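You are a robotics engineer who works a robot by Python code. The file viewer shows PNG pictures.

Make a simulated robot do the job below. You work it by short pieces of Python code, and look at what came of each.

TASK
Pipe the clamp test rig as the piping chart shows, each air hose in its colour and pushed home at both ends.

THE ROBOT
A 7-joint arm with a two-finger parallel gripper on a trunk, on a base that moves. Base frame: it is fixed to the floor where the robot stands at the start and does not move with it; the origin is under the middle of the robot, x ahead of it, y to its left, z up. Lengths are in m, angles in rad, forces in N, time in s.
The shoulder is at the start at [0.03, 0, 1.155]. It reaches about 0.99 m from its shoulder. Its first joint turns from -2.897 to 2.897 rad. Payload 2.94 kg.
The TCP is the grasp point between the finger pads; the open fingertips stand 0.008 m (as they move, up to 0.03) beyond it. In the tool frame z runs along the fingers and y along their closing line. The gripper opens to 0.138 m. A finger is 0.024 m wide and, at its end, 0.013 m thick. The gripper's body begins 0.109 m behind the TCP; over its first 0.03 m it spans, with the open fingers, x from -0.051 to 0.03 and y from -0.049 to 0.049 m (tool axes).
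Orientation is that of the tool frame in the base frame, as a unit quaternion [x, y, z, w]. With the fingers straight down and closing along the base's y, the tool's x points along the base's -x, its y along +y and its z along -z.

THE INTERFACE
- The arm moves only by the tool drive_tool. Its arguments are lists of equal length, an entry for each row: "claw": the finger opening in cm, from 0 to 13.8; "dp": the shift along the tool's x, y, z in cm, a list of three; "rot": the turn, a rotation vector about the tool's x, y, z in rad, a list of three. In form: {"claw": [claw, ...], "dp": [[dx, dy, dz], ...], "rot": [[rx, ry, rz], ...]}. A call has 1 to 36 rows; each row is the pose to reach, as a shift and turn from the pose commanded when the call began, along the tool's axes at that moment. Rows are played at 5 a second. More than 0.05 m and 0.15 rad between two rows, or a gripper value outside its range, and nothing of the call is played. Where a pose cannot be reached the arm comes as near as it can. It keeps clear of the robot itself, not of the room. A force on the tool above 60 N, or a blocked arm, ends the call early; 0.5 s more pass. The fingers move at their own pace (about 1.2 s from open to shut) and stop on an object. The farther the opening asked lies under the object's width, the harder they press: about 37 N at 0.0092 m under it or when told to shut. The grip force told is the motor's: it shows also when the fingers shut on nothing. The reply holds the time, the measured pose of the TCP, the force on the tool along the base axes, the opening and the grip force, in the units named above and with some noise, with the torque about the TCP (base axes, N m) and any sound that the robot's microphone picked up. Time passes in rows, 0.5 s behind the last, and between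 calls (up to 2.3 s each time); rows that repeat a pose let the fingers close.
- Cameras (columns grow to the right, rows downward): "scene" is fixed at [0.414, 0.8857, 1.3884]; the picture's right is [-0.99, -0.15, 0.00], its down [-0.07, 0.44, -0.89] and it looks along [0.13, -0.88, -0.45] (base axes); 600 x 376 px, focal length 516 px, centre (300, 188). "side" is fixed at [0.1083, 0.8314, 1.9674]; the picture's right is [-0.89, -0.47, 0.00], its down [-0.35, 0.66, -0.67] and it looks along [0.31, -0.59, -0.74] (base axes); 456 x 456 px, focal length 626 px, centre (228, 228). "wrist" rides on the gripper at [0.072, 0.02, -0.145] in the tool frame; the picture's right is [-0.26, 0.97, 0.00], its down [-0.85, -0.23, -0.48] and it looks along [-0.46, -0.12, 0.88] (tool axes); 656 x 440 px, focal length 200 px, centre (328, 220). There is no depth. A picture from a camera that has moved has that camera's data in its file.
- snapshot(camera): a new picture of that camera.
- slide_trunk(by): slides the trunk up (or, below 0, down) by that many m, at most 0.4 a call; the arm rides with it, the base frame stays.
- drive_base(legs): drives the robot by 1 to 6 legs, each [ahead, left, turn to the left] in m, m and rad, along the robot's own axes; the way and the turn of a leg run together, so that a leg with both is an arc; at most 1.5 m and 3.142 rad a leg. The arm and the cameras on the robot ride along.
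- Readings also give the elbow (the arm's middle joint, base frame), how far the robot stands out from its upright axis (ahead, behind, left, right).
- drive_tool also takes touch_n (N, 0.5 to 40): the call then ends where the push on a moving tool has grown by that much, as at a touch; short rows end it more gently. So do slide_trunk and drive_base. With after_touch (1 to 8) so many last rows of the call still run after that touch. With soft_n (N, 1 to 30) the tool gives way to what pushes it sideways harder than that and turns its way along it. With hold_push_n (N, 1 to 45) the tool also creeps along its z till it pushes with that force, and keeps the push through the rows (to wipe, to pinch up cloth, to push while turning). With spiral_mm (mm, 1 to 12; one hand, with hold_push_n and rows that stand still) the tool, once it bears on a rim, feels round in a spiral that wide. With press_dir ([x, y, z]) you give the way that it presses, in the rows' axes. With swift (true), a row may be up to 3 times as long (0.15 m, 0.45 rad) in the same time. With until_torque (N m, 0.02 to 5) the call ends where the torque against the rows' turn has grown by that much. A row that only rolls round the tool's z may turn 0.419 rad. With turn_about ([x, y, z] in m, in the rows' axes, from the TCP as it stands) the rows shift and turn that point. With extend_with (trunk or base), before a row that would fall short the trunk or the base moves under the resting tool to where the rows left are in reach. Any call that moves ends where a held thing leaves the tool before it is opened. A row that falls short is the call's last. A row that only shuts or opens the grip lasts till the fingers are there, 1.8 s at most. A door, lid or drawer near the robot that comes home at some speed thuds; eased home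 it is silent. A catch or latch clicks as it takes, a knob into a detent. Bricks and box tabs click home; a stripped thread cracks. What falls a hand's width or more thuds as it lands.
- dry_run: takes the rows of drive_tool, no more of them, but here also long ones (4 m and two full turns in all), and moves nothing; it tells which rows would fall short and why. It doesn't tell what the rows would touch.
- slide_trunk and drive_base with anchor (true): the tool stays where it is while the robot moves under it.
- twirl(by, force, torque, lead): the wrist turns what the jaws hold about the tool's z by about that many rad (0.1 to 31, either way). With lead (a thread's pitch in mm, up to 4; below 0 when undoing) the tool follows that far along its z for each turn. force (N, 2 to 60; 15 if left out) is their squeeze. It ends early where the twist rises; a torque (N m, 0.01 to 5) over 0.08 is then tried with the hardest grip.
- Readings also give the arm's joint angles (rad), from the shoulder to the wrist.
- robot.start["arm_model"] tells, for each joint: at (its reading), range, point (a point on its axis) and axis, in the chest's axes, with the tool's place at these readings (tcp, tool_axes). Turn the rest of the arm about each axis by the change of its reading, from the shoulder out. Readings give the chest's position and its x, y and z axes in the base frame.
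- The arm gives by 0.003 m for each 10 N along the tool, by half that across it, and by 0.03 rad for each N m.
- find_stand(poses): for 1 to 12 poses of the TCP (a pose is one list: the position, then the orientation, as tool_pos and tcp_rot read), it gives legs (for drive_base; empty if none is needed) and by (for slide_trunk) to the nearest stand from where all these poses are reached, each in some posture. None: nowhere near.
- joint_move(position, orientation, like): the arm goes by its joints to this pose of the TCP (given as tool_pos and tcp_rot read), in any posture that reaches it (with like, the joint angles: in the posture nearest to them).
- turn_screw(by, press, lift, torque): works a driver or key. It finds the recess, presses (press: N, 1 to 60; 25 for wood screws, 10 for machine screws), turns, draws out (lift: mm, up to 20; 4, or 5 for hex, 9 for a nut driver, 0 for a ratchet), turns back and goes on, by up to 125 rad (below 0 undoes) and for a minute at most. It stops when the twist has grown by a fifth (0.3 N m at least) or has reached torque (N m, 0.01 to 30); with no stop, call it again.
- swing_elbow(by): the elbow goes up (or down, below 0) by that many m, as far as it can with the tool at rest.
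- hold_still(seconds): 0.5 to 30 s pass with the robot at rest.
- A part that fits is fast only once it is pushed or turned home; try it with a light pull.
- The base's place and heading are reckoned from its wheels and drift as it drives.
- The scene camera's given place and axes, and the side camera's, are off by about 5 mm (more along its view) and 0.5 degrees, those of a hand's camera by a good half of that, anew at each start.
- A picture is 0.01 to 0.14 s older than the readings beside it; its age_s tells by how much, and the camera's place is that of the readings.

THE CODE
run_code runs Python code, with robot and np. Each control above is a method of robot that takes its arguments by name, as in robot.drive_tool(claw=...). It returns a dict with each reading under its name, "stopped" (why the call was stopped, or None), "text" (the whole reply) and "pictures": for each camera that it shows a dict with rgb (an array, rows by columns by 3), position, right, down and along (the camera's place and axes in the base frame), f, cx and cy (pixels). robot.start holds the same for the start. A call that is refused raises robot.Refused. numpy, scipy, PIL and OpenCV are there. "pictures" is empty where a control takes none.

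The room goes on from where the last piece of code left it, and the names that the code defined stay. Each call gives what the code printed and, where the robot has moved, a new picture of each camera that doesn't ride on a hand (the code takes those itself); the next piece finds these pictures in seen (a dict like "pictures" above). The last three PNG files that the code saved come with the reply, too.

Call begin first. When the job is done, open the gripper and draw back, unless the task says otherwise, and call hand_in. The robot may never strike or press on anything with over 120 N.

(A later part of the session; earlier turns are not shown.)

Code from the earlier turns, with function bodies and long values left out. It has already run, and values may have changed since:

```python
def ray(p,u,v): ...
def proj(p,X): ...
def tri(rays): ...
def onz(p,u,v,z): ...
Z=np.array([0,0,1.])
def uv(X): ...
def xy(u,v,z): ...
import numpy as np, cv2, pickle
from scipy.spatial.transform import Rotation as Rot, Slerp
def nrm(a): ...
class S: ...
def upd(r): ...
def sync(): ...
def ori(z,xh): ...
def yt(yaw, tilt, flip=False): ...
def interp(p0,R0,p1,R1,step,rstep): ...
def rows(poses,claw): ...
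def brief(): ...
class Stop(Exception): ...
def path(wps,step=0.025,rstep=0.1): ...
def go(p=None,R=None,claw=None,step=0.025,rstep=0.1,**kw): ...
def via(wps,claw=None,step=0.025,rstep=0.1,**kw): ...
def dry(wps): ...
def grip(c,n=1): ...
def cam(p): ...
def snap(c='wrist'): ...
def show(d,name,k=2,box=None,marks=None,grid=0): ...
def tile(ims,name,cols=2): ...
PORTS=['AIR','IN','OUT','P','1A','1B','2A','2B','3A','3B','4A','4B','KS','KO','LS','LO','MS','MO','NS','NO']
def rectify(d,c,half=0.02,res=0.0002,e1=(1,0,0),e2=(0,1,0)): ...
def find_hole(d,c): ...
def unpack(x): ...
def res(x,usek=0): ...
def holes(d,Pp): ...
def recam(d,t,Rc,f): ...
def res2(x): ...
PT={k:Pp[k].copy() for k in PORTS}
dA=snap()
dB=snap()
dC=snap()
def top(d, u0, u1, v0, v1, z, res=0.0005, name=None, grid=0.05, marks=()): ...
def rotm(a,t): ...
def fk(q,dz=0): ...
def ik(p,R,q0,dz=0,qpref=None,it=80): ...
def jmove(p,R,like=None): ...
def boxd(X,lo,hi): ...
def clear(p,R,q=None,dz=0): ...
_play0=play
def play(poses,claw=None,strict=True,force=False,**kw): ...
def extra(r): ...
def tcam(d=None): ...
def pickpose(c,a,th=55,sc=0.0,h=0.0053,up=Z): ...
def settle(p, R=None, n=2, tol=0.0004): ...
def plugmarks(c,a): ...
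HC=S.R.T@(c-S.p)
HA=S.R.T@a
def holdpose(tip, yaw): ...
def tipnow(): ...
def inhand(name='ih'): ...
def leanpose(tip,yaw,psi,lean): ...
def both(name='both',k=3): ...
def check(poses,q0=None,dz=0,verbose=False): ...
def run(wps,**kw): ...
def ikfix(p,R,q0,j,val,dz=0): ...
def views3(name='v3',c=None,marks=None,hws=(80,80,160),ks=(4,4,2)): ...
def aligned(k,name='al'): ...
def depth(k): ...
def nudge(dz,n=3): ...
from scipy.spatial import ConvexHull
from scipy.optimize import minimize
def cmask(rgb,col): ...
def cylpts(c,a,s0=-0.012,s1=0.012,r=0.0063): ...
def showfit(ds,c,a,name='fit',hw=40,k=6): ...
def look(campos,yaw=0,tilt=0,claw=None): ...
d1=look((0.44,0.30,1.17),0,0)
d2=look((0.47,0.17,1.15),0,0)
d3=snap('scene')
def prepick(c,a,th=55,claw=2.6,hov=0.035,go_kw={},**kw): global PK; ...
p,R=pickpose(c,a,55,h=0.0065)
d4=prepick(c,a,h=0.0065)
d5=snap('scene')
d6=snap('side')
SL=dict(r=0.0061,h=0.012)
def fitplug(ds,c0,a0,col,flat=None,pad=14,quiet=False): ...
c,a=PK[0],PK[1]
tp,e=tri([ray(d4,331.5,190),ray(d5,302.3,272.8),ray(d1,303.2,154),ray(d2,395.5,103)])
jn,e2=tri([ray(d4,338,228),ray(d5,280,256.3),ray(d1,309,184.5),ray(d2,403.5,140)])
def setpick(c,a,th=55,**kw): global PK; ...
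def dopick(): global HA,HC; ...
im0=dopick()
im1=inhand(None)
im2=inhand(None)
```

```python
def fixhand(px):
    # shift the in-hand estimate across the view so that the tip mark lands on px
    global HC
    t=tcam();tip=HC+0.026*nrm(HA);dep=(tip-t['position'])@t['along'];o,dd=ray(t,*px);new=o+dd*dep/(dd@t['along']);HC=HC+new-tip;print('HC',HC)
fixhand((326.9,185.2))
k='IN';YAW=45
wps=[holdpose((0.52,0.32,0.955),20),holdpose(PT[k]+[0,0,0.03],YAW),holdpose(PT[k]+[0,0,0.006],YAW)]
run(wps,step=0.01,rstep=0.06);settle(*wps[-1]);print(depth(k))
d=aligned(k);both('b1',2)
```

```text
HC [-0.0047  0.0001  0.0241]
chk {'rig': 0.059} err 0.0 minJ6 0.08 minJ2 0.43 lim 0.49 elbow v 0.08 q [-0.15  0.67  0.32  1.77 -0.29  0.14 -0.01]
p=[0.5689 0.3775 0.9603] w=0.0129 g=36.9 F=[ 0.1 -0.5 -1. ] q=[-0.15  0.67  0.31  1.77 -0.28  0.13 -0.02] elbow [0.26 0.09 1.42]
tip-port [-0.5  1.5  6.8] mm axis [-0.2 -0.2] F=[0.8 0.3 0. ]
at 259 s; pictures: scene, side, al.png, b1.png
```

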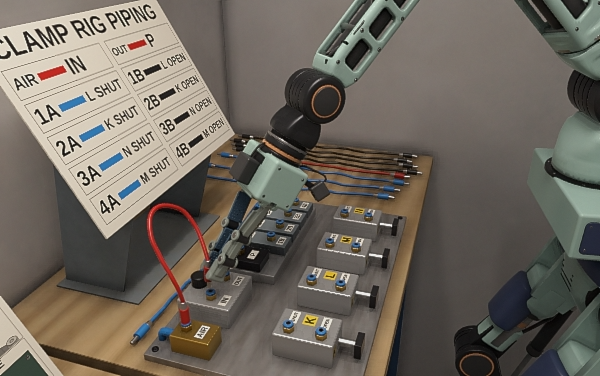

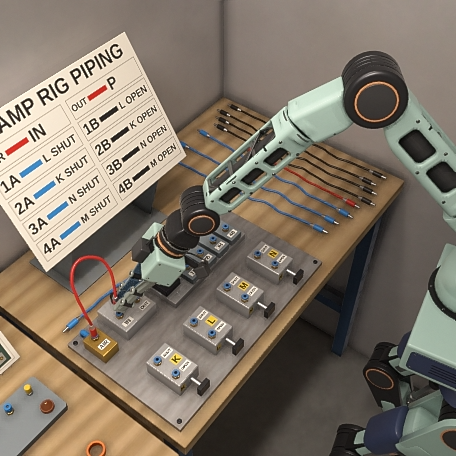

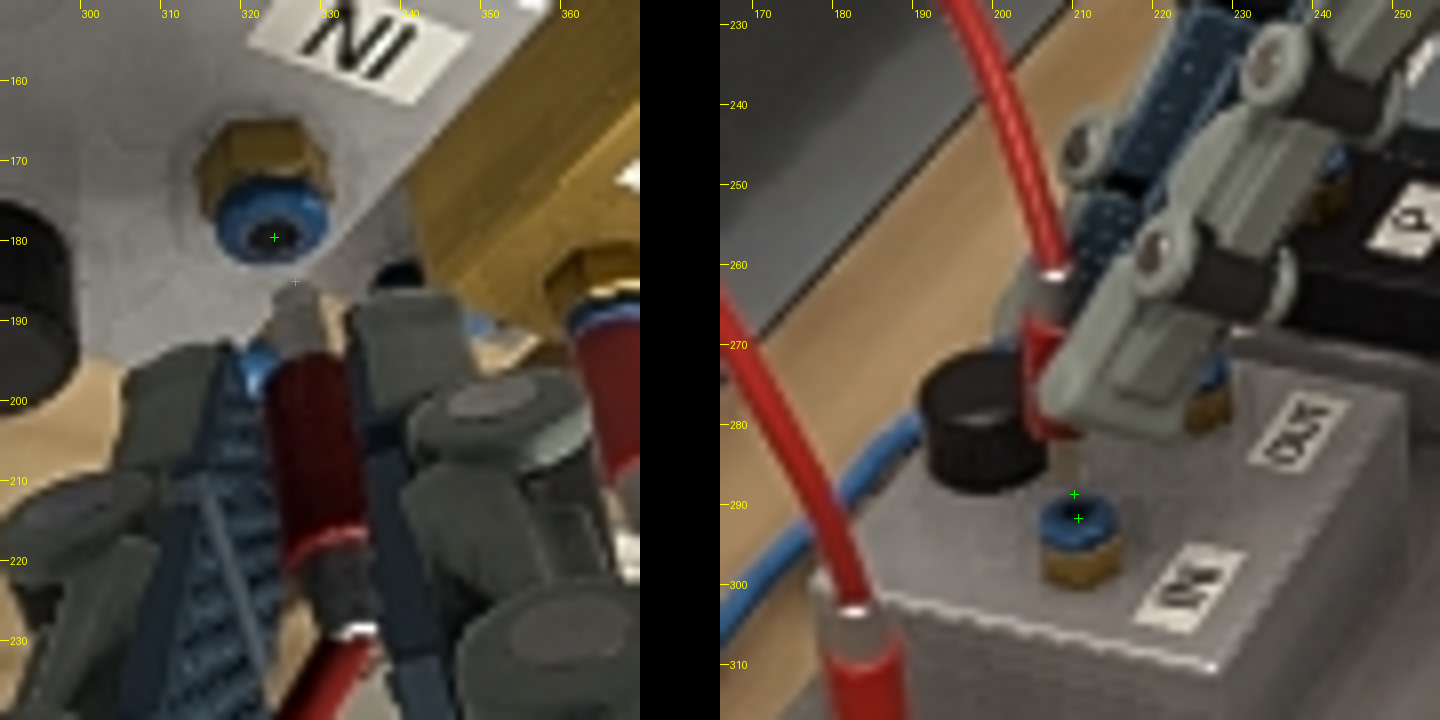

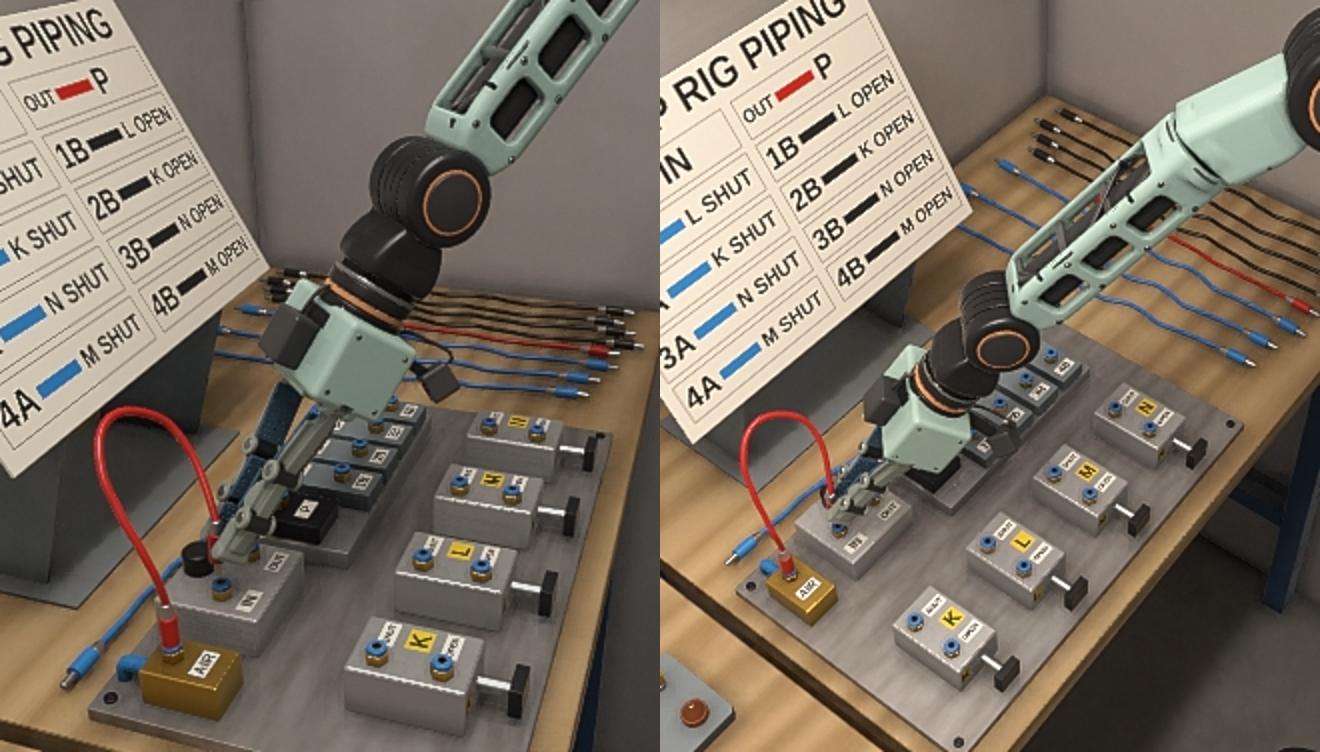

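```python
def hover(k,yaw,h=0.004,off=(0,0),n=4):
    p,R=holdpose(PT[k]+[off[0],off[1],h],yaw);go(p,R,step=0.006,rstep=0.05,force=True)
    for i in range(n):
        e=PT[k]+[off[0],off[1],h]-tipnow()
        if np.linalg.norm(e[:2])<0.0006: break
        _play0([(S.cp+e*[0.8,0.8,0.3],S.cR)]*2)
    print('hover',depth(k))
def enter(k):
    r=go(S.cp+[0,0,-0.017],step=0.001,touch_n=4,strict=False);print('enter',depth(k))
    return (tipnow()-PT[k])[2]
def push(k,fmax=27):
    heard=False
    for i in range(22):
        r=nudge(-0.003 if i<3 else -0.0018);ex=extra(r);F=uv(np.array(r.get('mean force',r['contact_force'])))
        if ex or i%3==2: print('  ',depth(k),ex)
        if 'snap' in ex or 'click' in ex: heard=True;break
        if r['stopped'] or F[2]>fmax or np.hypot(*F[:2])>14: print('limit',depth(k));break
    if heard:
        for i in range(4):
            r=nudge(-0.002)
            if r['mean force'][2]>16: break
    print('bottom',depth(k),'SNAP' if heard else 'NO SNAP');return heard
def pulltest(k):
    z0=tipnow()[2];nudge((S.p-S.cp)[2])
    for i in range(5):
        r=nudge(0.0015)
        if r['mean force'][2]<-3.5: break
    dz=tipnow()[2]-z0;print('pull',r['mean force'],'moved',round(dz*1000,1),extra(r));nudge((S.p-S.cp)[2]-0.001)
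    return dz<0.0015 and r['mean force'][2]<-3.5
def release(claw=2.2,back=0.05):
    _play0([(S.cp,S.cR)]*3,claw);sync();go(S.cp-S.cR[:,2]*back,step=0.01,force=True)
def finish(k,**kw):
    z=enter(k)
    if z>-0.003: print('ON RIM');return False
    if not push(k): return False
    if not pulltest(k): print('PULL FAILED');return False
    release(**kw);print(k,'done');return True
go(*holdpose(PT[k]+[0,0,0.012],20),step=0.006,rstep=0.05)
hover(k,20);d=aligned(k)
ok=finish(k);both('b1',2)
```

```text
hover tip-port [0.4 0.3 3.1] mm axis [0.1 0. ] F=[-0.2 -0.2 -0.9]
  >> stopped in row 12: the force on the tool changed by as much as was asked; the commanded pose now lies on the row's line, as far along as the tool got
enter tip-port [ 0.4 -0.6 -5.7] mm axis [0.1 0.5] F=[-0.5 -0.1  1.2]
   tip-port [-1.6 -0.5 -9.5] mm axis [0.3 0.5] F=[-2.1 -2.   8.3] 
   tip-port [ -1.2  -0.3 -11.7] mm axis [0.7 0.7] F=[-4.  -4.6 14.7] 
   tip-port [ -1.1   0.8 -15.7] mm axis [0.7 0.8] F=[-3.5 -2.9 13.8] heard: snap
bottom tip-port [ -1.    0.9 -15.8] mm axis [0.7 0.9] F=[-3.9 -3.2 16.3] SNAP
pull [-0.57, -2.58, -7.97] moved 1.3 
IN done
at 280 s; pictures: scene, side, al.png, b1.png
```

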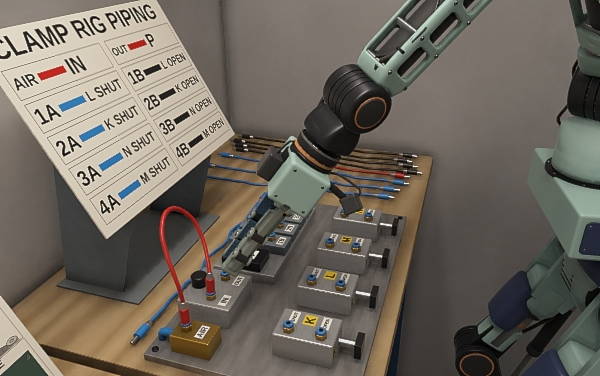

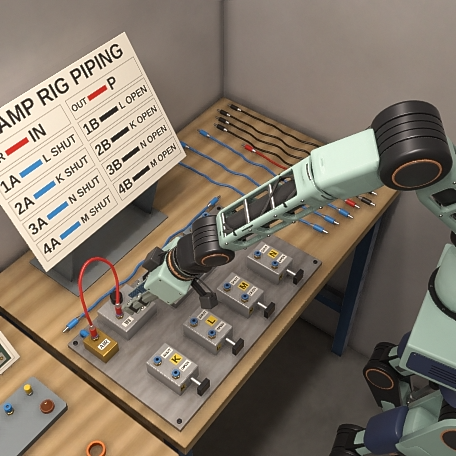

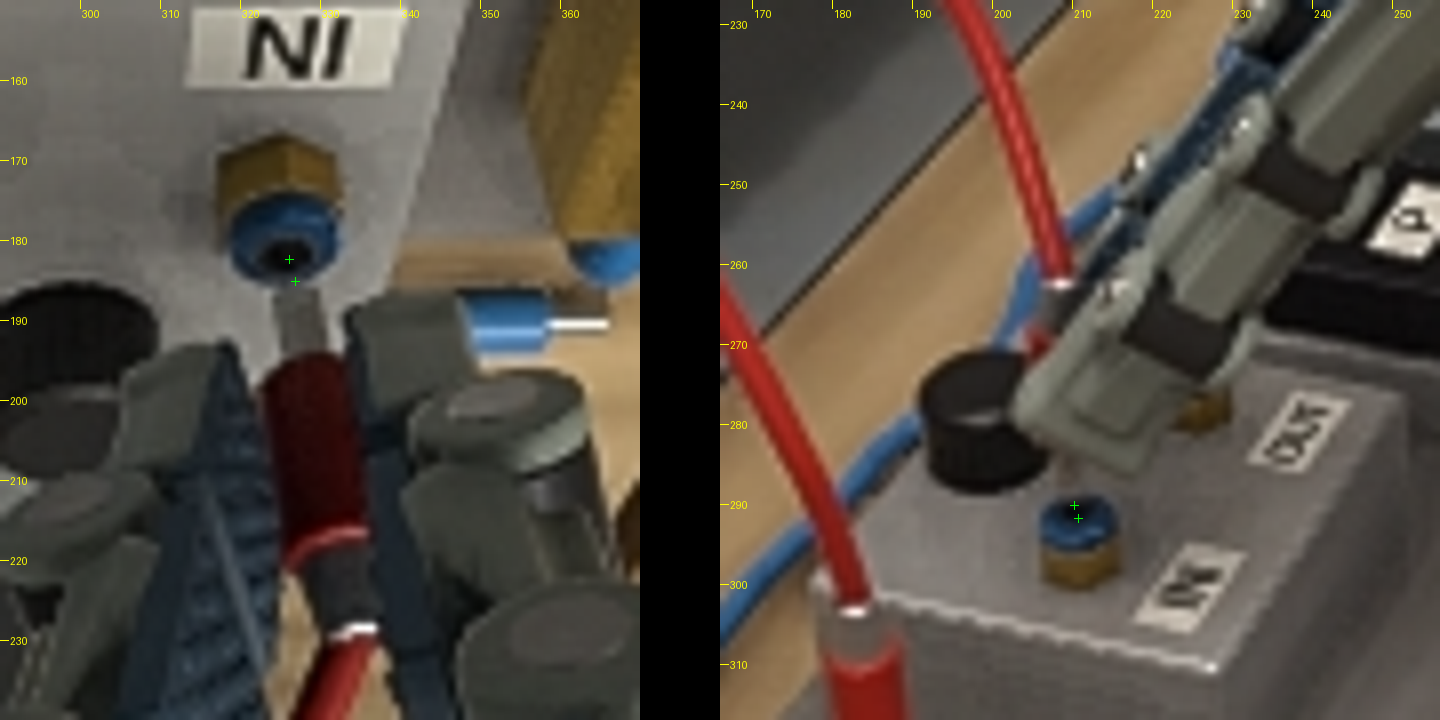

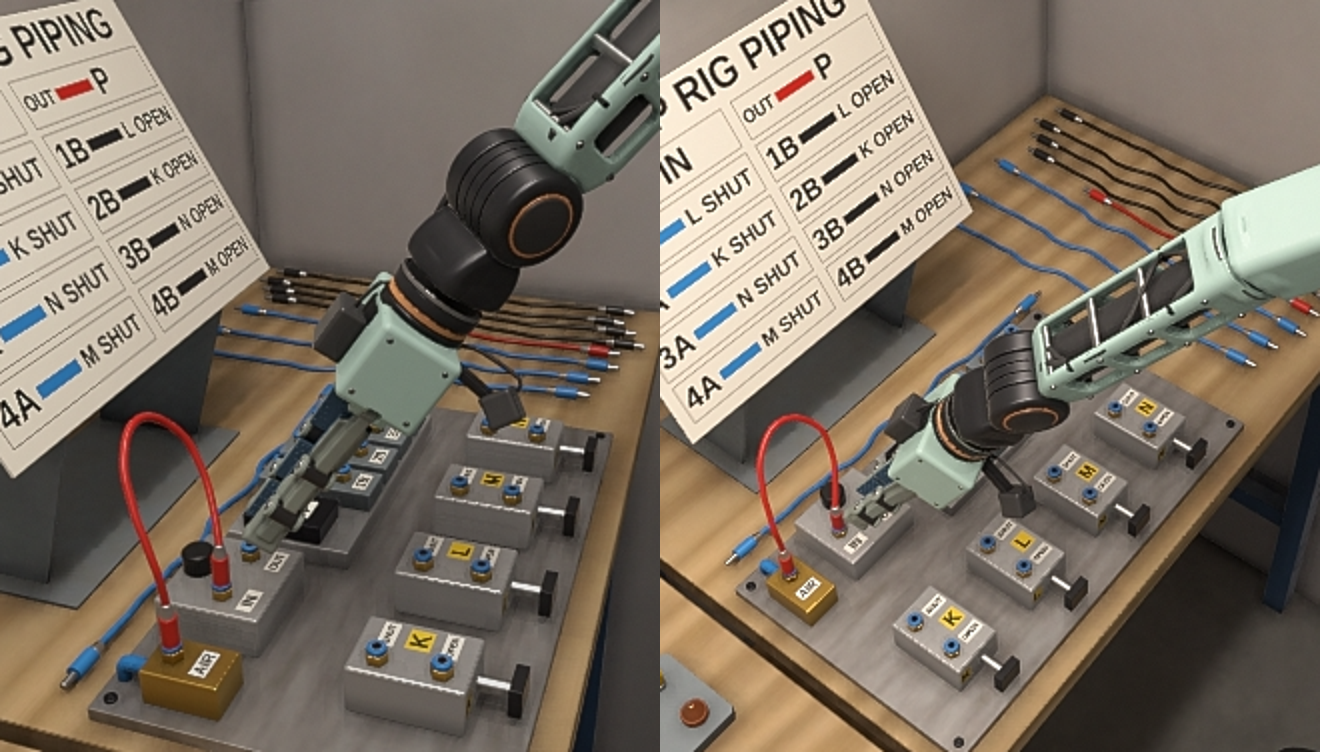

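```python
def pulltest(k):
    z0=tipnow()[2];nudge((S.p-S.cp)[2])
    for i in range(5):
        r=nudge(0.0013)
        if r['mean force'][2]<-3: break
    dz=tipnow()[2]-z0;F=r['mean force'][2];print('pull',r['mean force'],'moved',round(dz*1000,1),extra(r))
    nudge((S.p-S.cp)[2]-0.005)
    for i in range(4):
        r=nudge(-0.002)
        if r['mean force'][2]>11: break
    print('reseat',depth(k),extra(r));nudge((S.p-S.cp)[2]-0.001)
    return dz<0.002 and F<-3
def approach(c,a,col,th=55,claw=2.4,flat=0.858,**kw):
    d=prepick(c,a,th,claw,**kw);c2,a2=fitplug([d],c,a,col,flat=flat,pad=5);setpick(c2,a2,th,**kw)
    m=plugmarks(c2,a2)
    tile([show(d,None,4,(230,130,430,300),proj(d,m),grid=10),top(d,c[0]-0.05,c[0]+0.05,c[1]-0.06,c[1]+0.06,c[2],0.00015,grid=0.01,marks=m)],'pre')
    return d
c=np.array((0.3805,-0.211,0.858));a=nrm((-1,0.04,0))
p,R=pickpose(c,a)
run([((0.50,0.28,1.04),yt(10,15)),((0.45,0.0,1.04),yt(0,-10)),(p+[0,0,0.08],R)])
d=approach(c,a,'red',claw=2.2)
```

```text
chk {} err 0.0 minJ6 0.28 minJ2 0.34 lim 0.2 elbow v -0.05 q [ 0.29  1.11 -0.44  1.17 -0.    1.81 -0.49]
p=[ 0.3912 -0.2115  0.9525] w=0.0218 g=0.1 F=[ 0.3  0.5 -0.8] q=[ 0.3   1.11 -0.43  1.18 -0.01  1.79 -0.49] elbow [ 0.36 -0.05  1.29]
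p=[ 0.3917 -0.2104  0.9093] w=0.0218 g=0.1 F=[1.2 0.5 0.3] q=[ 0.31  1.18 -0.41  1.16  0.01  1.73 -0.46]
fit c [ 0.3801 -0.2111  0.858 ] a [-0.998   0.0633  0.    ] head 176.4 dip -0.0 score [0.81]
at 287 s; pictures: scene, side, pre.png
```

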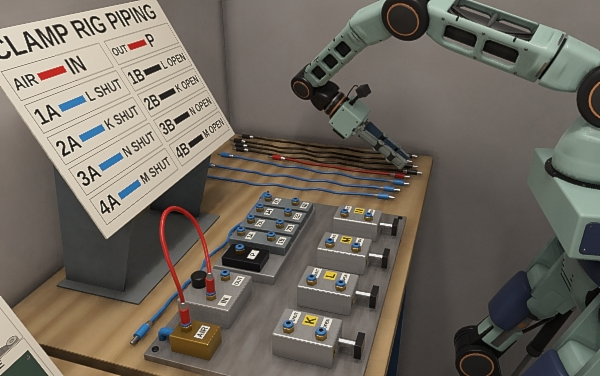

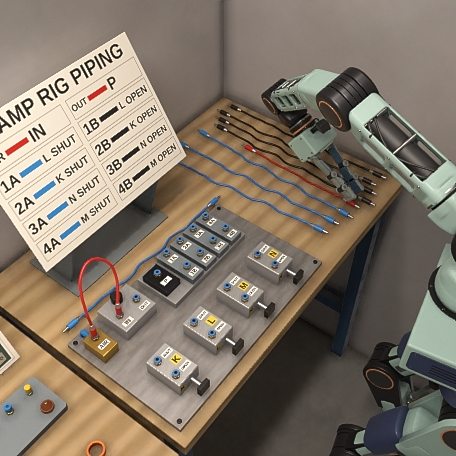

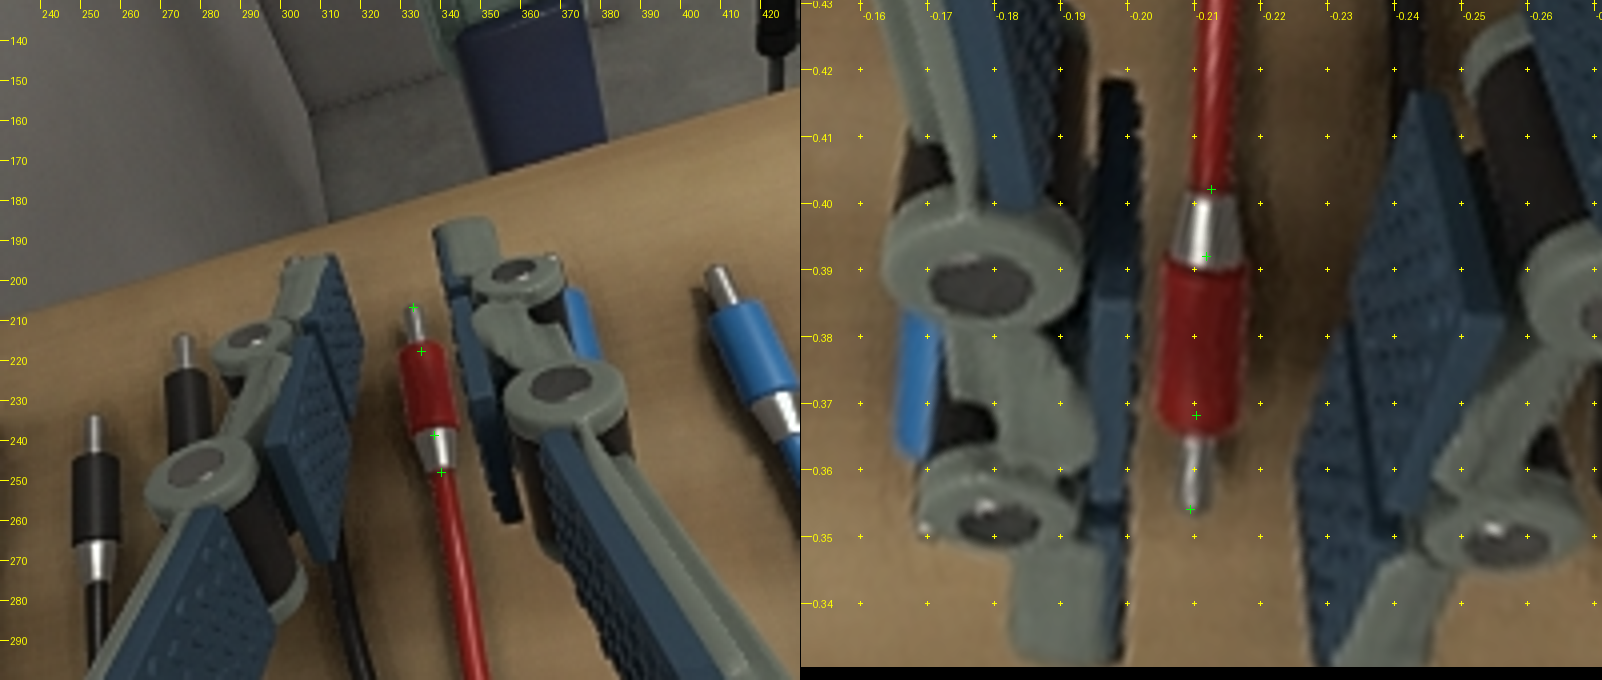

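```python
im0=dopick();im1=inhand(None)
go(S.cp+[0,0,0.03],step=0.01)
wps=[((0.44,-0.19,1.0),yt(180,35,True)),((0.47,-0.10,1.12),yt(0,-5)),((0.49,0.20,1.14),yt(-5,10)),holdpose((0.50,0.29,1.09),-15),leanpose((0.48,0.29,1.085),-15,-100,18),leanpose((0.465,0.285,1.08),-15,-130,22)]
check(path(wps),verbose=True)
run(wps[:3],step=0.015,rstep=0.07)
check(path(wps[3:]),verbose=True)
im2=inhand(None);tile([im0,im1,im2],'ih',3)
```

```text
>> stopped in row 7: the force on the tool changed by as much as was asked; the commanded pose now lies on the row's line, as far along as the tool got
down [ 0.0017 -0.0007  0.0002]
p=[ 0.3959 -0.2126  0.8769] w=0.0129 g=37.1 F=[0.1 0.5 0.6] q=[ 0.33  1.27 -0.39  1.08  0.03  1.74 -0.43]
in hand [-0.0064  0.0006  0.0238] [0.5739 0.0053 0.8189]
chk {} err 0.0 minJ6 0.5 minJ2 0.05 lim 0.28 elbow v -0.06 q [-1.    0.05 -0.28  2.29 -1.33  0.56  2.36]
chk {} err 0.0 minJ6 1.06 minJ2 0.2 lim 0.29 elbow v -0.06 q [-0.46  0.25 -0.21  1.68 -0.04  1.06  0.53]
p=[0.4916 0.1997 1.1398] w=0.0129 g=36.8 F=[ 0.3  0.5 -0.6] q=[-0.42  0.25 -0.16  1.68 -0.05  1.07  0.54] elbow [0.13 0.07 1.5 ]
chk {} err 0.0 minJ6 0.5 minJ2 0.05 lim 0.28 elbow v 0.04 q [-0.95  0.05 -0.22  2.29 -1.33  0.56  2.37]
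at 303 s; pictures: scene, side, ih.png
```

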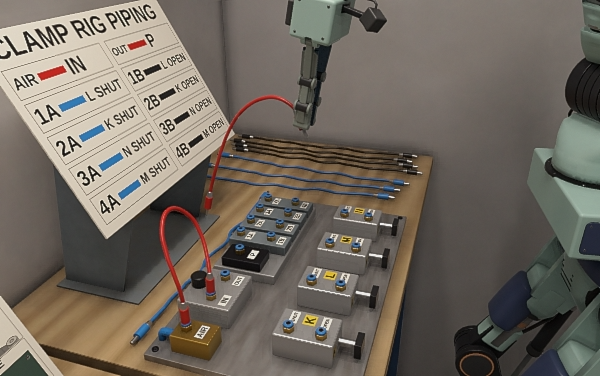

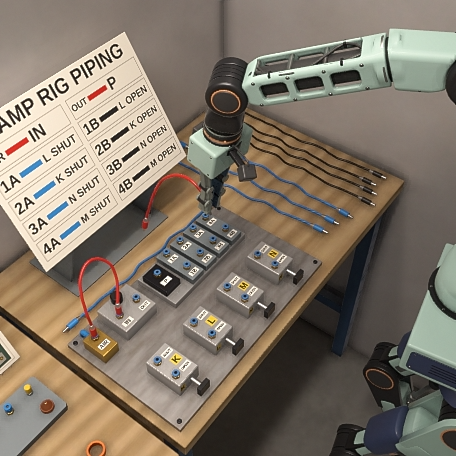

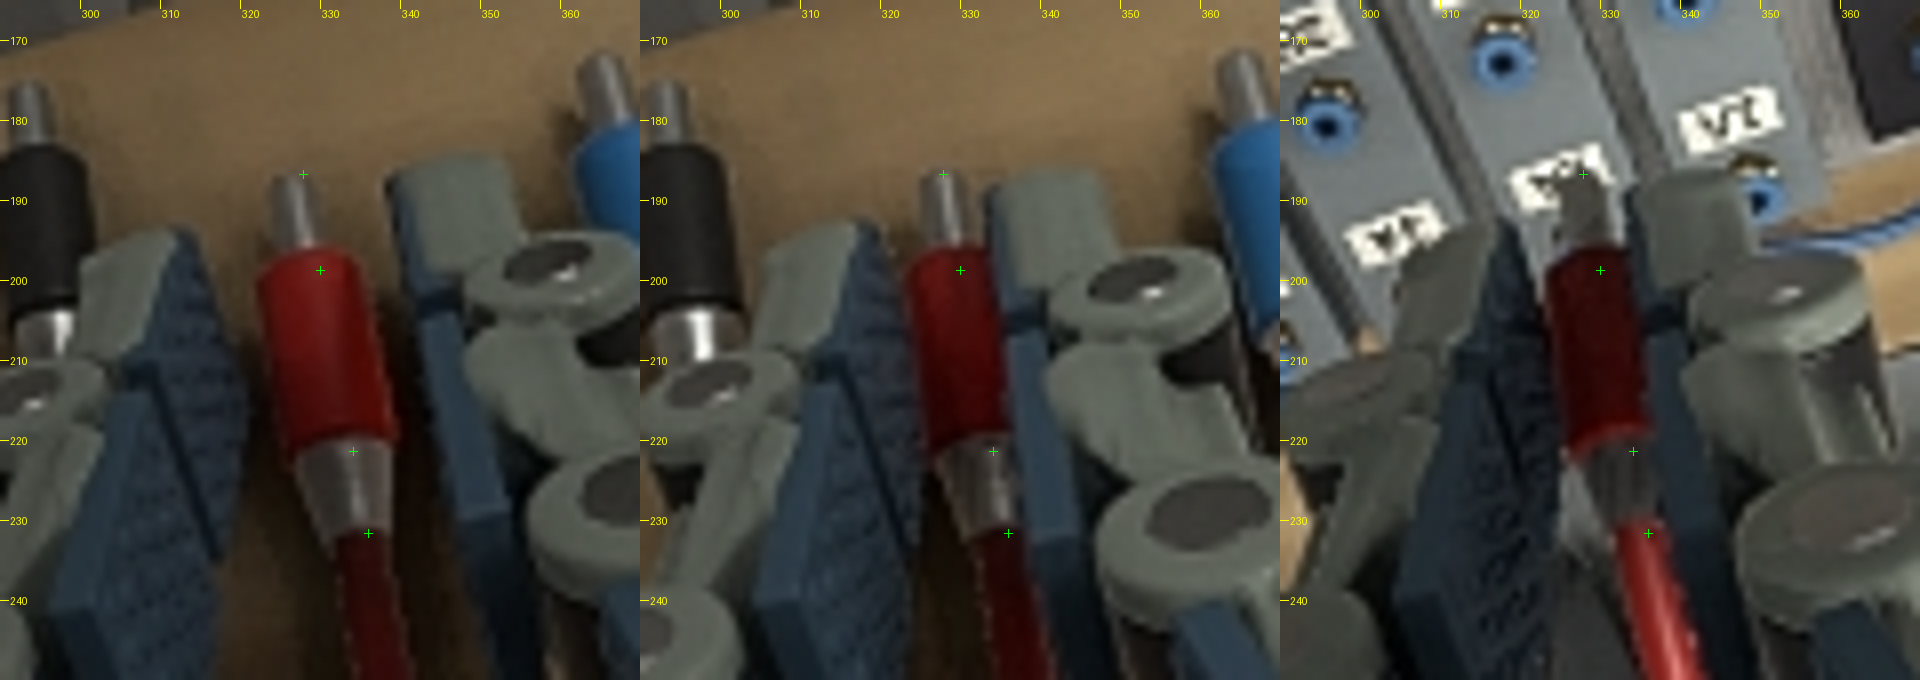

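```python
wps=[((0.49,0.28,1.14),yt(-20,15)),holdpose((0.49,0.30,1.09),-35),leanpose((0.48,0.295,1.085),-35,-100,18),leanpose((0.47,0.29,1.08),-35,-135,22)]
w,e,q,ev=check(path(wps),verbose=True)
if q[1]>0.15: run(wps,step=0.012,rstep=0.05)
upd(robot.hold_still(seconds=3));ds=views3('v3',(0.50,0.14,0.93))
```

```text
chk {} err 0.0 minJ6 0.75 minJ2 0.18 lim 0.5 elbow v 0.07 q [-1.1   0.18 -0.34  2.07 -0.96  0.77  2.34]
chk {} err 0.0 minJ6 0.75 minJ2 0.18 lim 0.5 elbow v 0.07 q [-1.1   0.18 -0.34  2.07 -0.96  0.77  2.34]
p=[0.4473 0.2903 1.1167] w=0.0129 g=36.7 F=[0.5 0.4 0.1] q=[-1.14  0.19 -0.4   2.06 -0.95  0.76  2.33] elbow [0.07 0.1  1.5 ]
at 315 s; pictures: scene, side, v3.png
```

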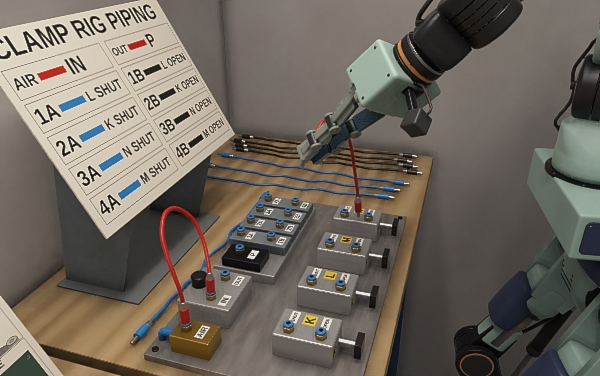

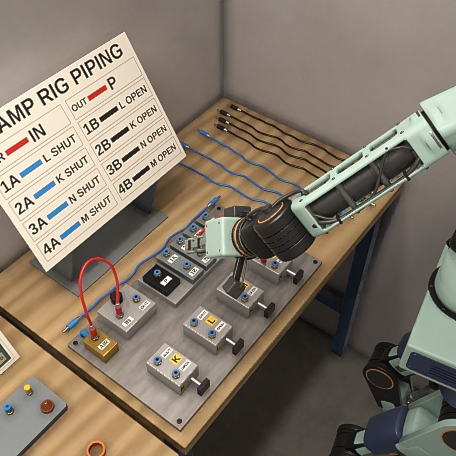

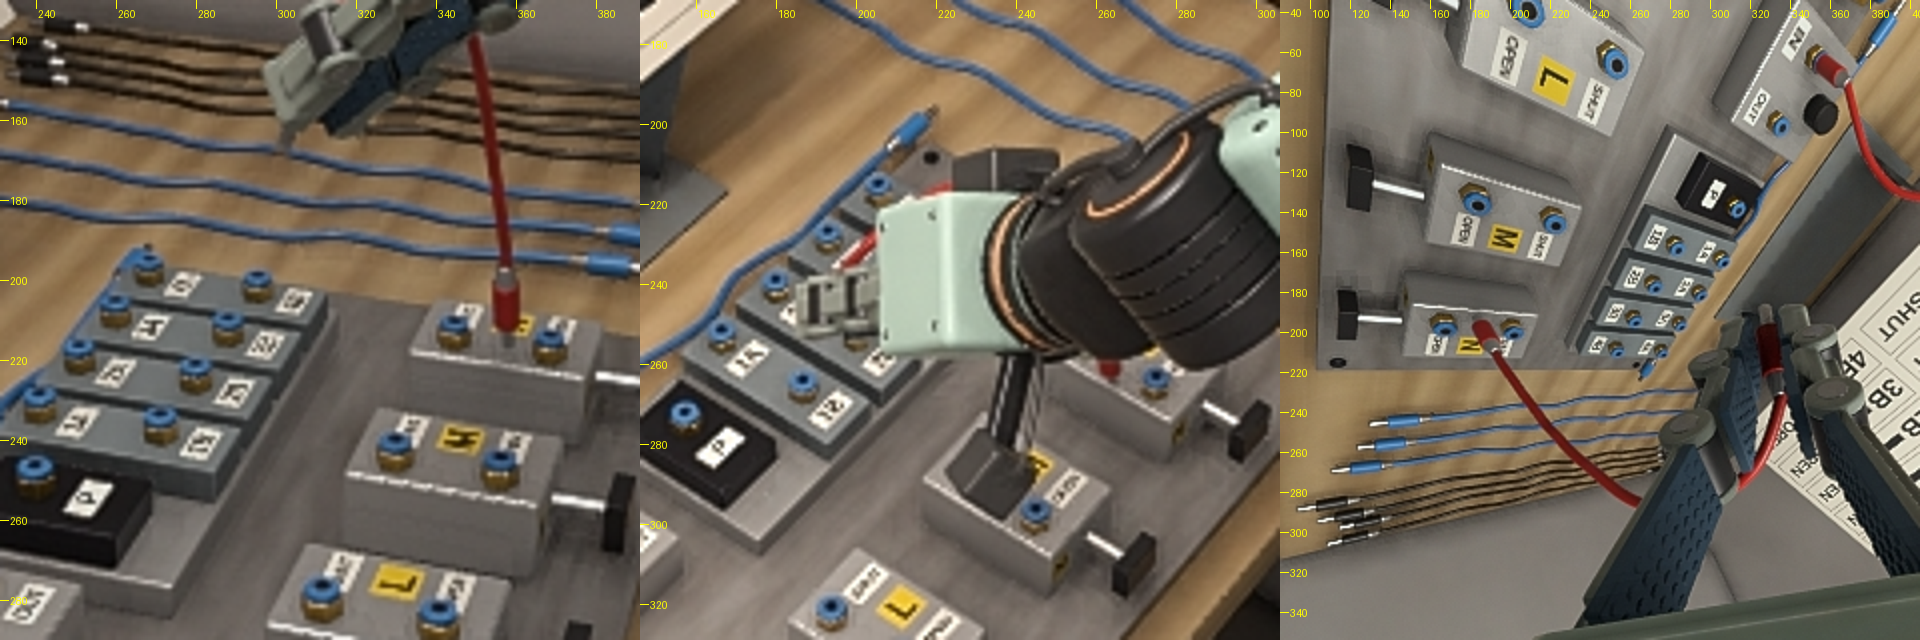

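```python
FT,e=tri([ray(ds[0],357.8,217.5),ray(ds[2],182,190)]);print(FT,e)
tip=np.array((0.47,0.29,1.08));sh=np.array((0.478,0.115,0))-FT*[1,1,0]
T1=tip+sh+[0,0,0.015];print(T1)
run([leanpose(tip+[0,0,0.015],-35,-135,22),leanpose(T1,-35,-135,22)],step=0.004,rstep=0.04);upd(robot.hold_still(seconds=2))
T2=T1.copy();T2[2]=1.08-(FT[2]-0.8645)-0.005
k='OUT'
run([leanpose(T2,-35,-135,22),leanpose((0.54,0.325,0.98),-25,-125,20),leanpose((0.57,0.342,0.95),-5,-120,8),holdpose(PT[k]+[0,0,0.02],5)],step=0.008,rstep=0.04)
hover(k,5);d=aligned(k);ds=views3('v3',(0.50,0.14,0.89))
```

```text
[0.413  0.1305 0.9231] [0.001243261619397384, 0.00124326161939738]
[0.535  0.2745 1.095 ]
chk {} err 0.0 minJ6 0.68 minJ2 0.16 lim 0.52 elbow v 0.09 q [-1.02  0.24 -0.44  1.95 -0.87  0.68  2.13]
p=[0.5096 0.2728 1.1315] w=0.0129 g=37.1 F=[-0.3 -0.  -0.3] q=[-1.01  0.24 -0.43  1.95 -0.87  0.68  2.13] elbow [0.09 0.11 1.5 ]
chk {} err 0.0 minJ6 0.33 minJ2 0.27 lim 0.53 elbow v 0.12 q [-0.6   0.61 -0.06  1.79 -0.95  0.38  1.46]
p=[0.5634 0.3412 0.9719] w=0.0129 g=37.1 F=[ 1.1  0.3 -0.6] q=[-0.6   0.62 -0.07  1.78 -0.94  0.38  1.46] elbow [0.2  0.17 1.43]
hover tip-port [ 1.3 -0.5  3.6] mm axis [0.  0.2] F=[-0.  -0.5  0.1]
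at 336 s; pictures: scene, side, al.png, v3.png
```

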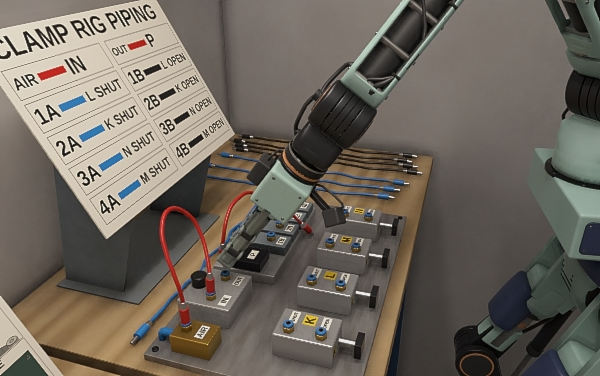

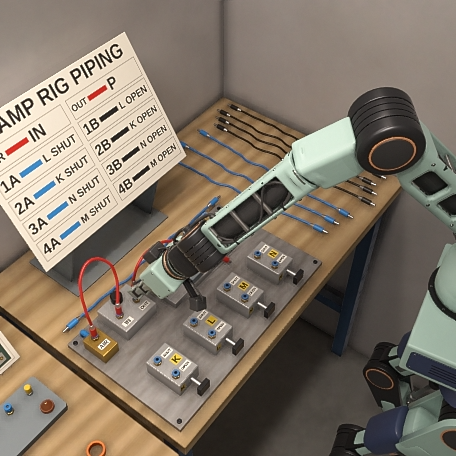

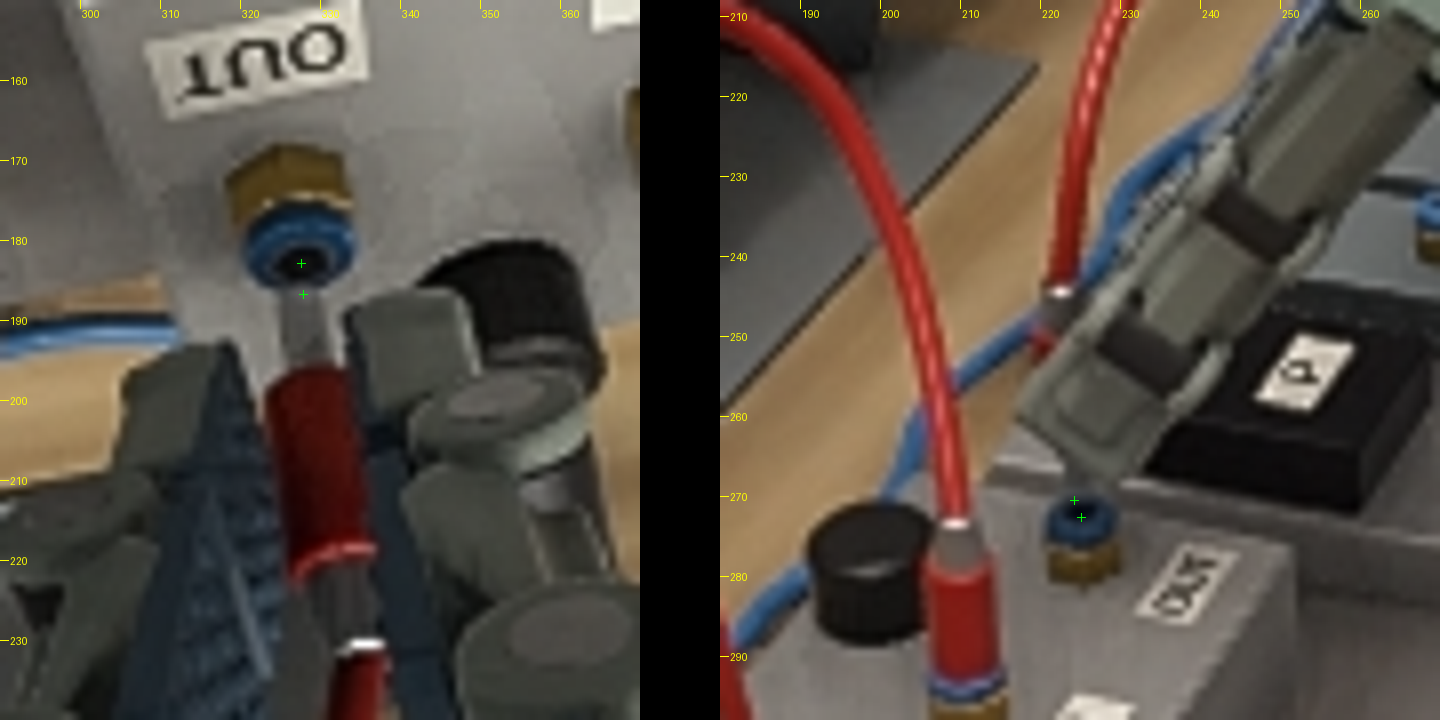

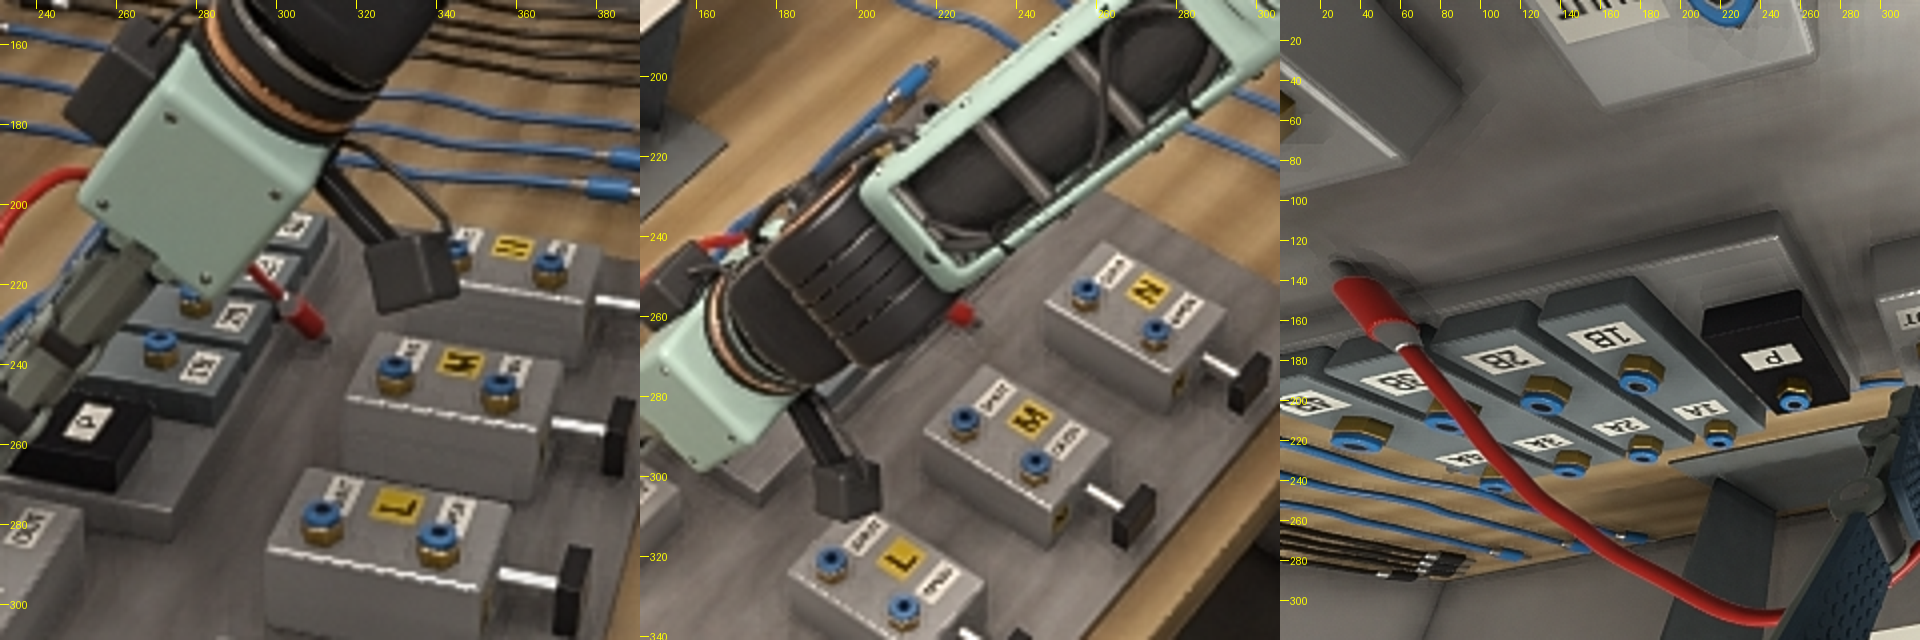

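```python
hover(k,5)
ok=finish(k)
if ok:
    go(S.cp+[-0.02,0,0.05])
    d1=look((0.44,0.20,1.17),0,0);d2=look((0.46,0.06,1.15),0,0);d3=snap('scene');d4=snap('side')
    c,a=fitplug([d1,d2,d3],(0.507,0.138,0.884),(-0.6,-0.2,-0.75),'red');showfit([d1,d2,d3,d4],c,a)
```

```text
hover tip-port [0.3 0.2 6.2] mm axis [0.1 0.2] F=[-0.3  0.2  0.6]
  >> stopped in row 12: the force on the tool changed by as much as was asked; the commanded pose now lies on the row's line, as far along as the tool got
enter tip-port [-1.1  0.9 -4.2] mm axis [0.1 0.4] F=[-0.1  0.9  0.1]
   tip-port [ 0.6  0.9 -8.9] mm axis [0.3 0.5] F=[-2.7 -0.1  6. ] 
   tip-port [  0.2   0.1 -11.7] mm axis [0.6 0.6] F=[-4.5 -0.1 12.8] 
   tip-port [  0.1   1.2 -14.9] mm axis [0.5 0.4] F=[-4.5  0.4 13.3] heard: snap
bottom tip-port [  0.    1.2 -15. ] mm axis [0.5 0.5] F=[-4.7  0.3 16.9] SNAP
pull [-2.29, 1.5, -3.96] moved 0.8 
reseat tip-port [ -0.4   0.6 -15.7] mm axis [0.3 0.6] F=[-4.6  0.9 11.3] 
OUT done
fit c [0.5073 0.1288 0.8829] a [-0.4624 -0.6034 -0.6497] head -127.5 dip 40.5 score [0.65 0.79 0.54]
at 361 s; pictures: scene, side, fit.png
```

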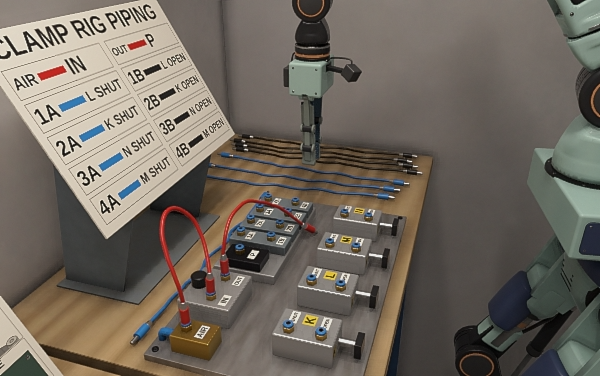

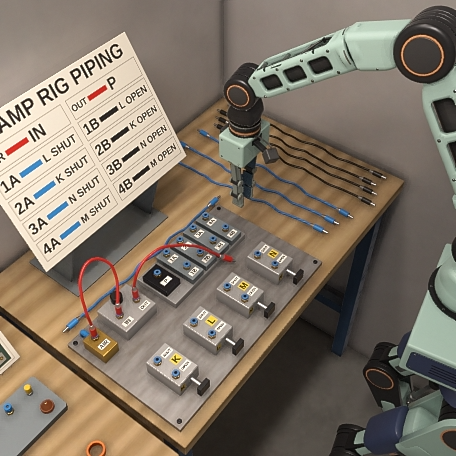

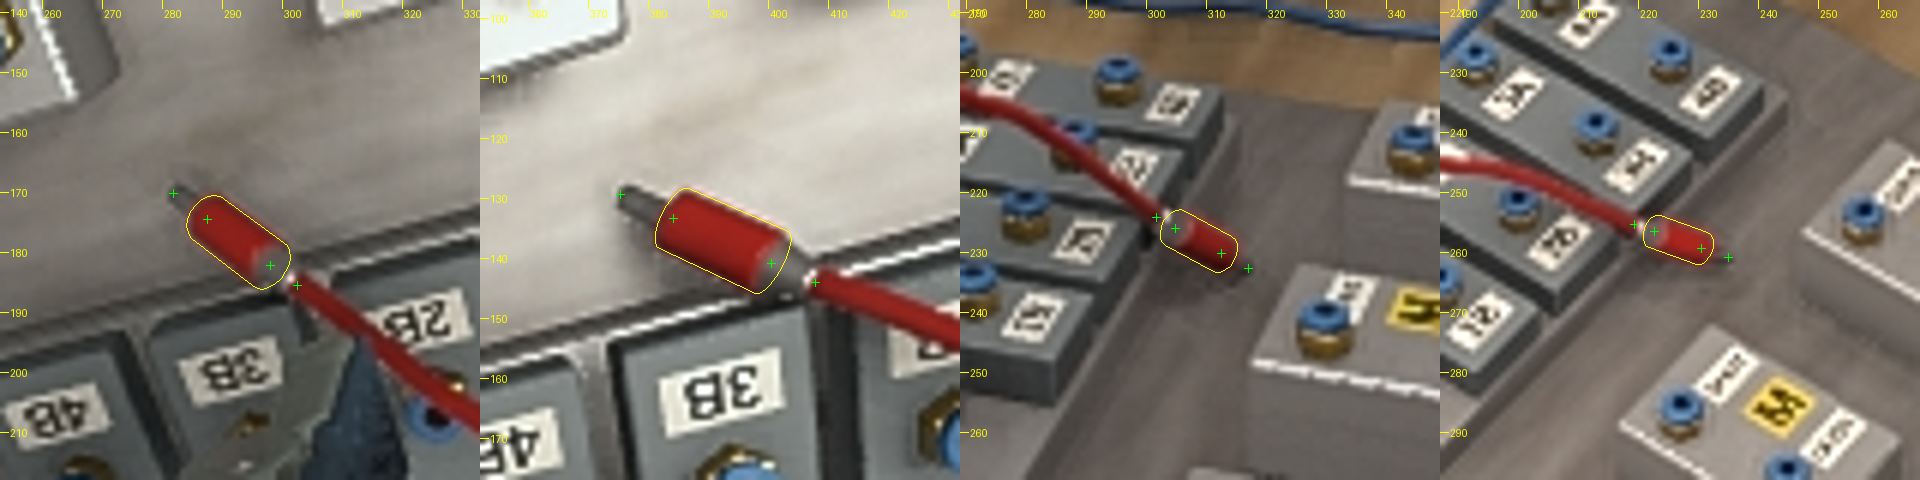

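```python
for px in [(355,201),(364.5,200),(345,203),(298,216),(363,228),(378,230),(349,233),(288,248),(349,188),(304,197)]:
    o,dd=ray(tcam(),*px);print(px,[np.round(o+dd*(x-o[0])/dd[0],4) for x in (0.012,0.015)])
```

```text
(355, 201) [array([ 0.012 ,  0.0215, -0.0109]), array([ 0.015 ,  0.0213, -0.0177])]
(364.5, 200) [array([ 0.012 ,  0.0279, -0.0131]), array([ 0.015 ,  0.0274, -0.0198])]
(345, 203) [array([ 0.012 ,  0.0144, -0.0101]), array([ 0.015 ,  0.0146, -0.017 ])]
(298, 216) [array([ 0.012 , -0.0202, -0.0127]), array([ 0.015 , -0.0182, -0.0194])]
(363, 228) [array([ 0.012 ,  0.0216, -0.048 ]), array([ 0.015 ,  0.0214, -0.0528])]
(378, 230) [array([ 0.012 ,  0.0285, -0.053 ]), array([ 0.015 ,  0.028 , -0.0576])]
(349, 233) [array([ 0.012 ,  0.0138, -0.0498]), array([ 0.015 ,  0.014 , -0.0545])]
(288, 248) [array([ 0.012 , -0.0204, -0.051 ]), array([ 0.015 , -0.0184, -0.0557])]
(349, 188) [array([0.012 , 0.0198, 0.0177]), array([0.015 , 0.0197, 0.0094])]
(304, 197) [array([ 0.012 , -0.02  ,  0.0238]), array([ 0.015 , -0.018 ,  0.0152])]
at 361 s; pictures: none, as the robot has not moved
```

```python
BOX=[((0.34,-0.002,0.85),(0.637,0.492,0.8645)),((0.519,0.045,0.85),(0.63,0.293,0.877)),((0.551,0.246,0.85),(0.61,0.289,0.8965)),((0.545,0.325,0.85),(0.635,0.412,0.8965)),((0.545,0.437,0.85),(0.605,0.478,0.891)),((0.60,0.354,0.85),(0.626,0.38,0.917))]
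BOX+=[((0.526,v-0.02,0.85),(0.625,v+0.02,0.8965)) for v in (0.2125,0.1666,0.1207,0.0748)]
BOX+=[((0.382,v-0.043,0.85),(0.466,v+0.013,0.9005)) for v in (0.428,0.318,0.208,0.098)]+[((0.345,v-0.03,0.85),(0.382,v,0.897)) for v in (0.428,0.318,0.208,0.098)]
DONE={'AIR','IN','OUT'}
def fingerpts(w):
    P=[]
    for s in (1,-1):
        for x in (-0.012,0,0.012):
            P+=[(x,s*(w/2+y),z) for y in (0,0.0065,0.013) for z in (0.0255,0.013,0.0)]
            P+=[(x,s*(w/2+y),z) for y in (0,0.016) for z in (-0.025,-0.037)]
            P+=[(x*1.1,s*(w/2+0.0135+0.0075*np.cos(t)),z0+0.0075*np.sin(t)) for z0 in (-0.012,-0.05) for t in (-1.2,0,0.7,1.4)]
            P+=[(x,s*(y+w/4),z) for y,z in ((0.03,-0.07),(0.04,-0.09))]
    P+=[(x,y,z) for x in(-0.051,-0.01,0.03) for y in(-0.049,0,0.049) for z in(-0.109,-0.14,-0.175)]
    P+=[(0.078+x,0.02+y,-0.155+z) for x in(-0.02,0.02) for y in(-0.02,0.02) for z in(-0.02,0.02)]
    return np.array(P)
def fclear(p,R,w,skip=(),table=False):
    X=p+fingerpts(w)@R.T;ds_=[(boxd(X,lo,hi).min(),i) for i,(lo,hi) in enumerate(BOX) if i or table]
    for k_ in PORTS:
        if k_ in skip: continue
        topz=PT[k_][2]+(0.04 if k_ in DONE else 0)
        rr=np.maximum(0,np.linalg.norm(X[:,:2]-PT[k_][:2],axis=1)-0.009);ds_.append((np.hypot(rr,np.maximum(0,X[:,2]-topz)).min(),k_))
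    m=min(ds_,key=lambda t:t[0]);return round(float(m[0]),4),m[1],round(float(X[:,2].min()),4)
def rollup(a,roll): 
    n=nrm(Z-a*(a@Z));return Rot.from_rotvec(a*np.deg2rad(roll)).apply(n)
for th in (45,55):
    for roll in (-30,-15,0,15,30):
        p,R=pickpose(c,a,th,sc=-0.002,h=0.005,up=rollup(a,roll));print(th,roll,fclear(p,R,0.020),np.round(R[:,2],2))
```

```text
45 -30 (0.0, 1, 0.8722) [-0.37  0.1  -0.92]
45 -15 (0.0, 1, 0.876) [-0.2   0.04 -0.98]
45 0 (0.0, 8, 0.8804) [-0.05 -0.06 -1.  ]
45 15 (0.0, 8, 0.876) [ 0.09 -0.19 -0.98]
45 30 (0.0028, 8, 0.8722) [ 0.2  -0.33 -0.92]
55 -30 (0.0, 1, 0.8722) [-0.41 -0.06 -0.91]
55 -15 (0.0, 1, 0.876) [-0.28 -0.12 -0.95]
55 0 (0.0, 8, 0.8804) [-0.15 -0.2  -0.97]
55 15 (0.0, 8, 0.876) [-0.04 -0.3  -0.95]
55 30 (0.0028, 8, 0.8722) [ 0.05 -0.41 -0.91]
at 361 s; pictures: none, as the robot has not moved
```

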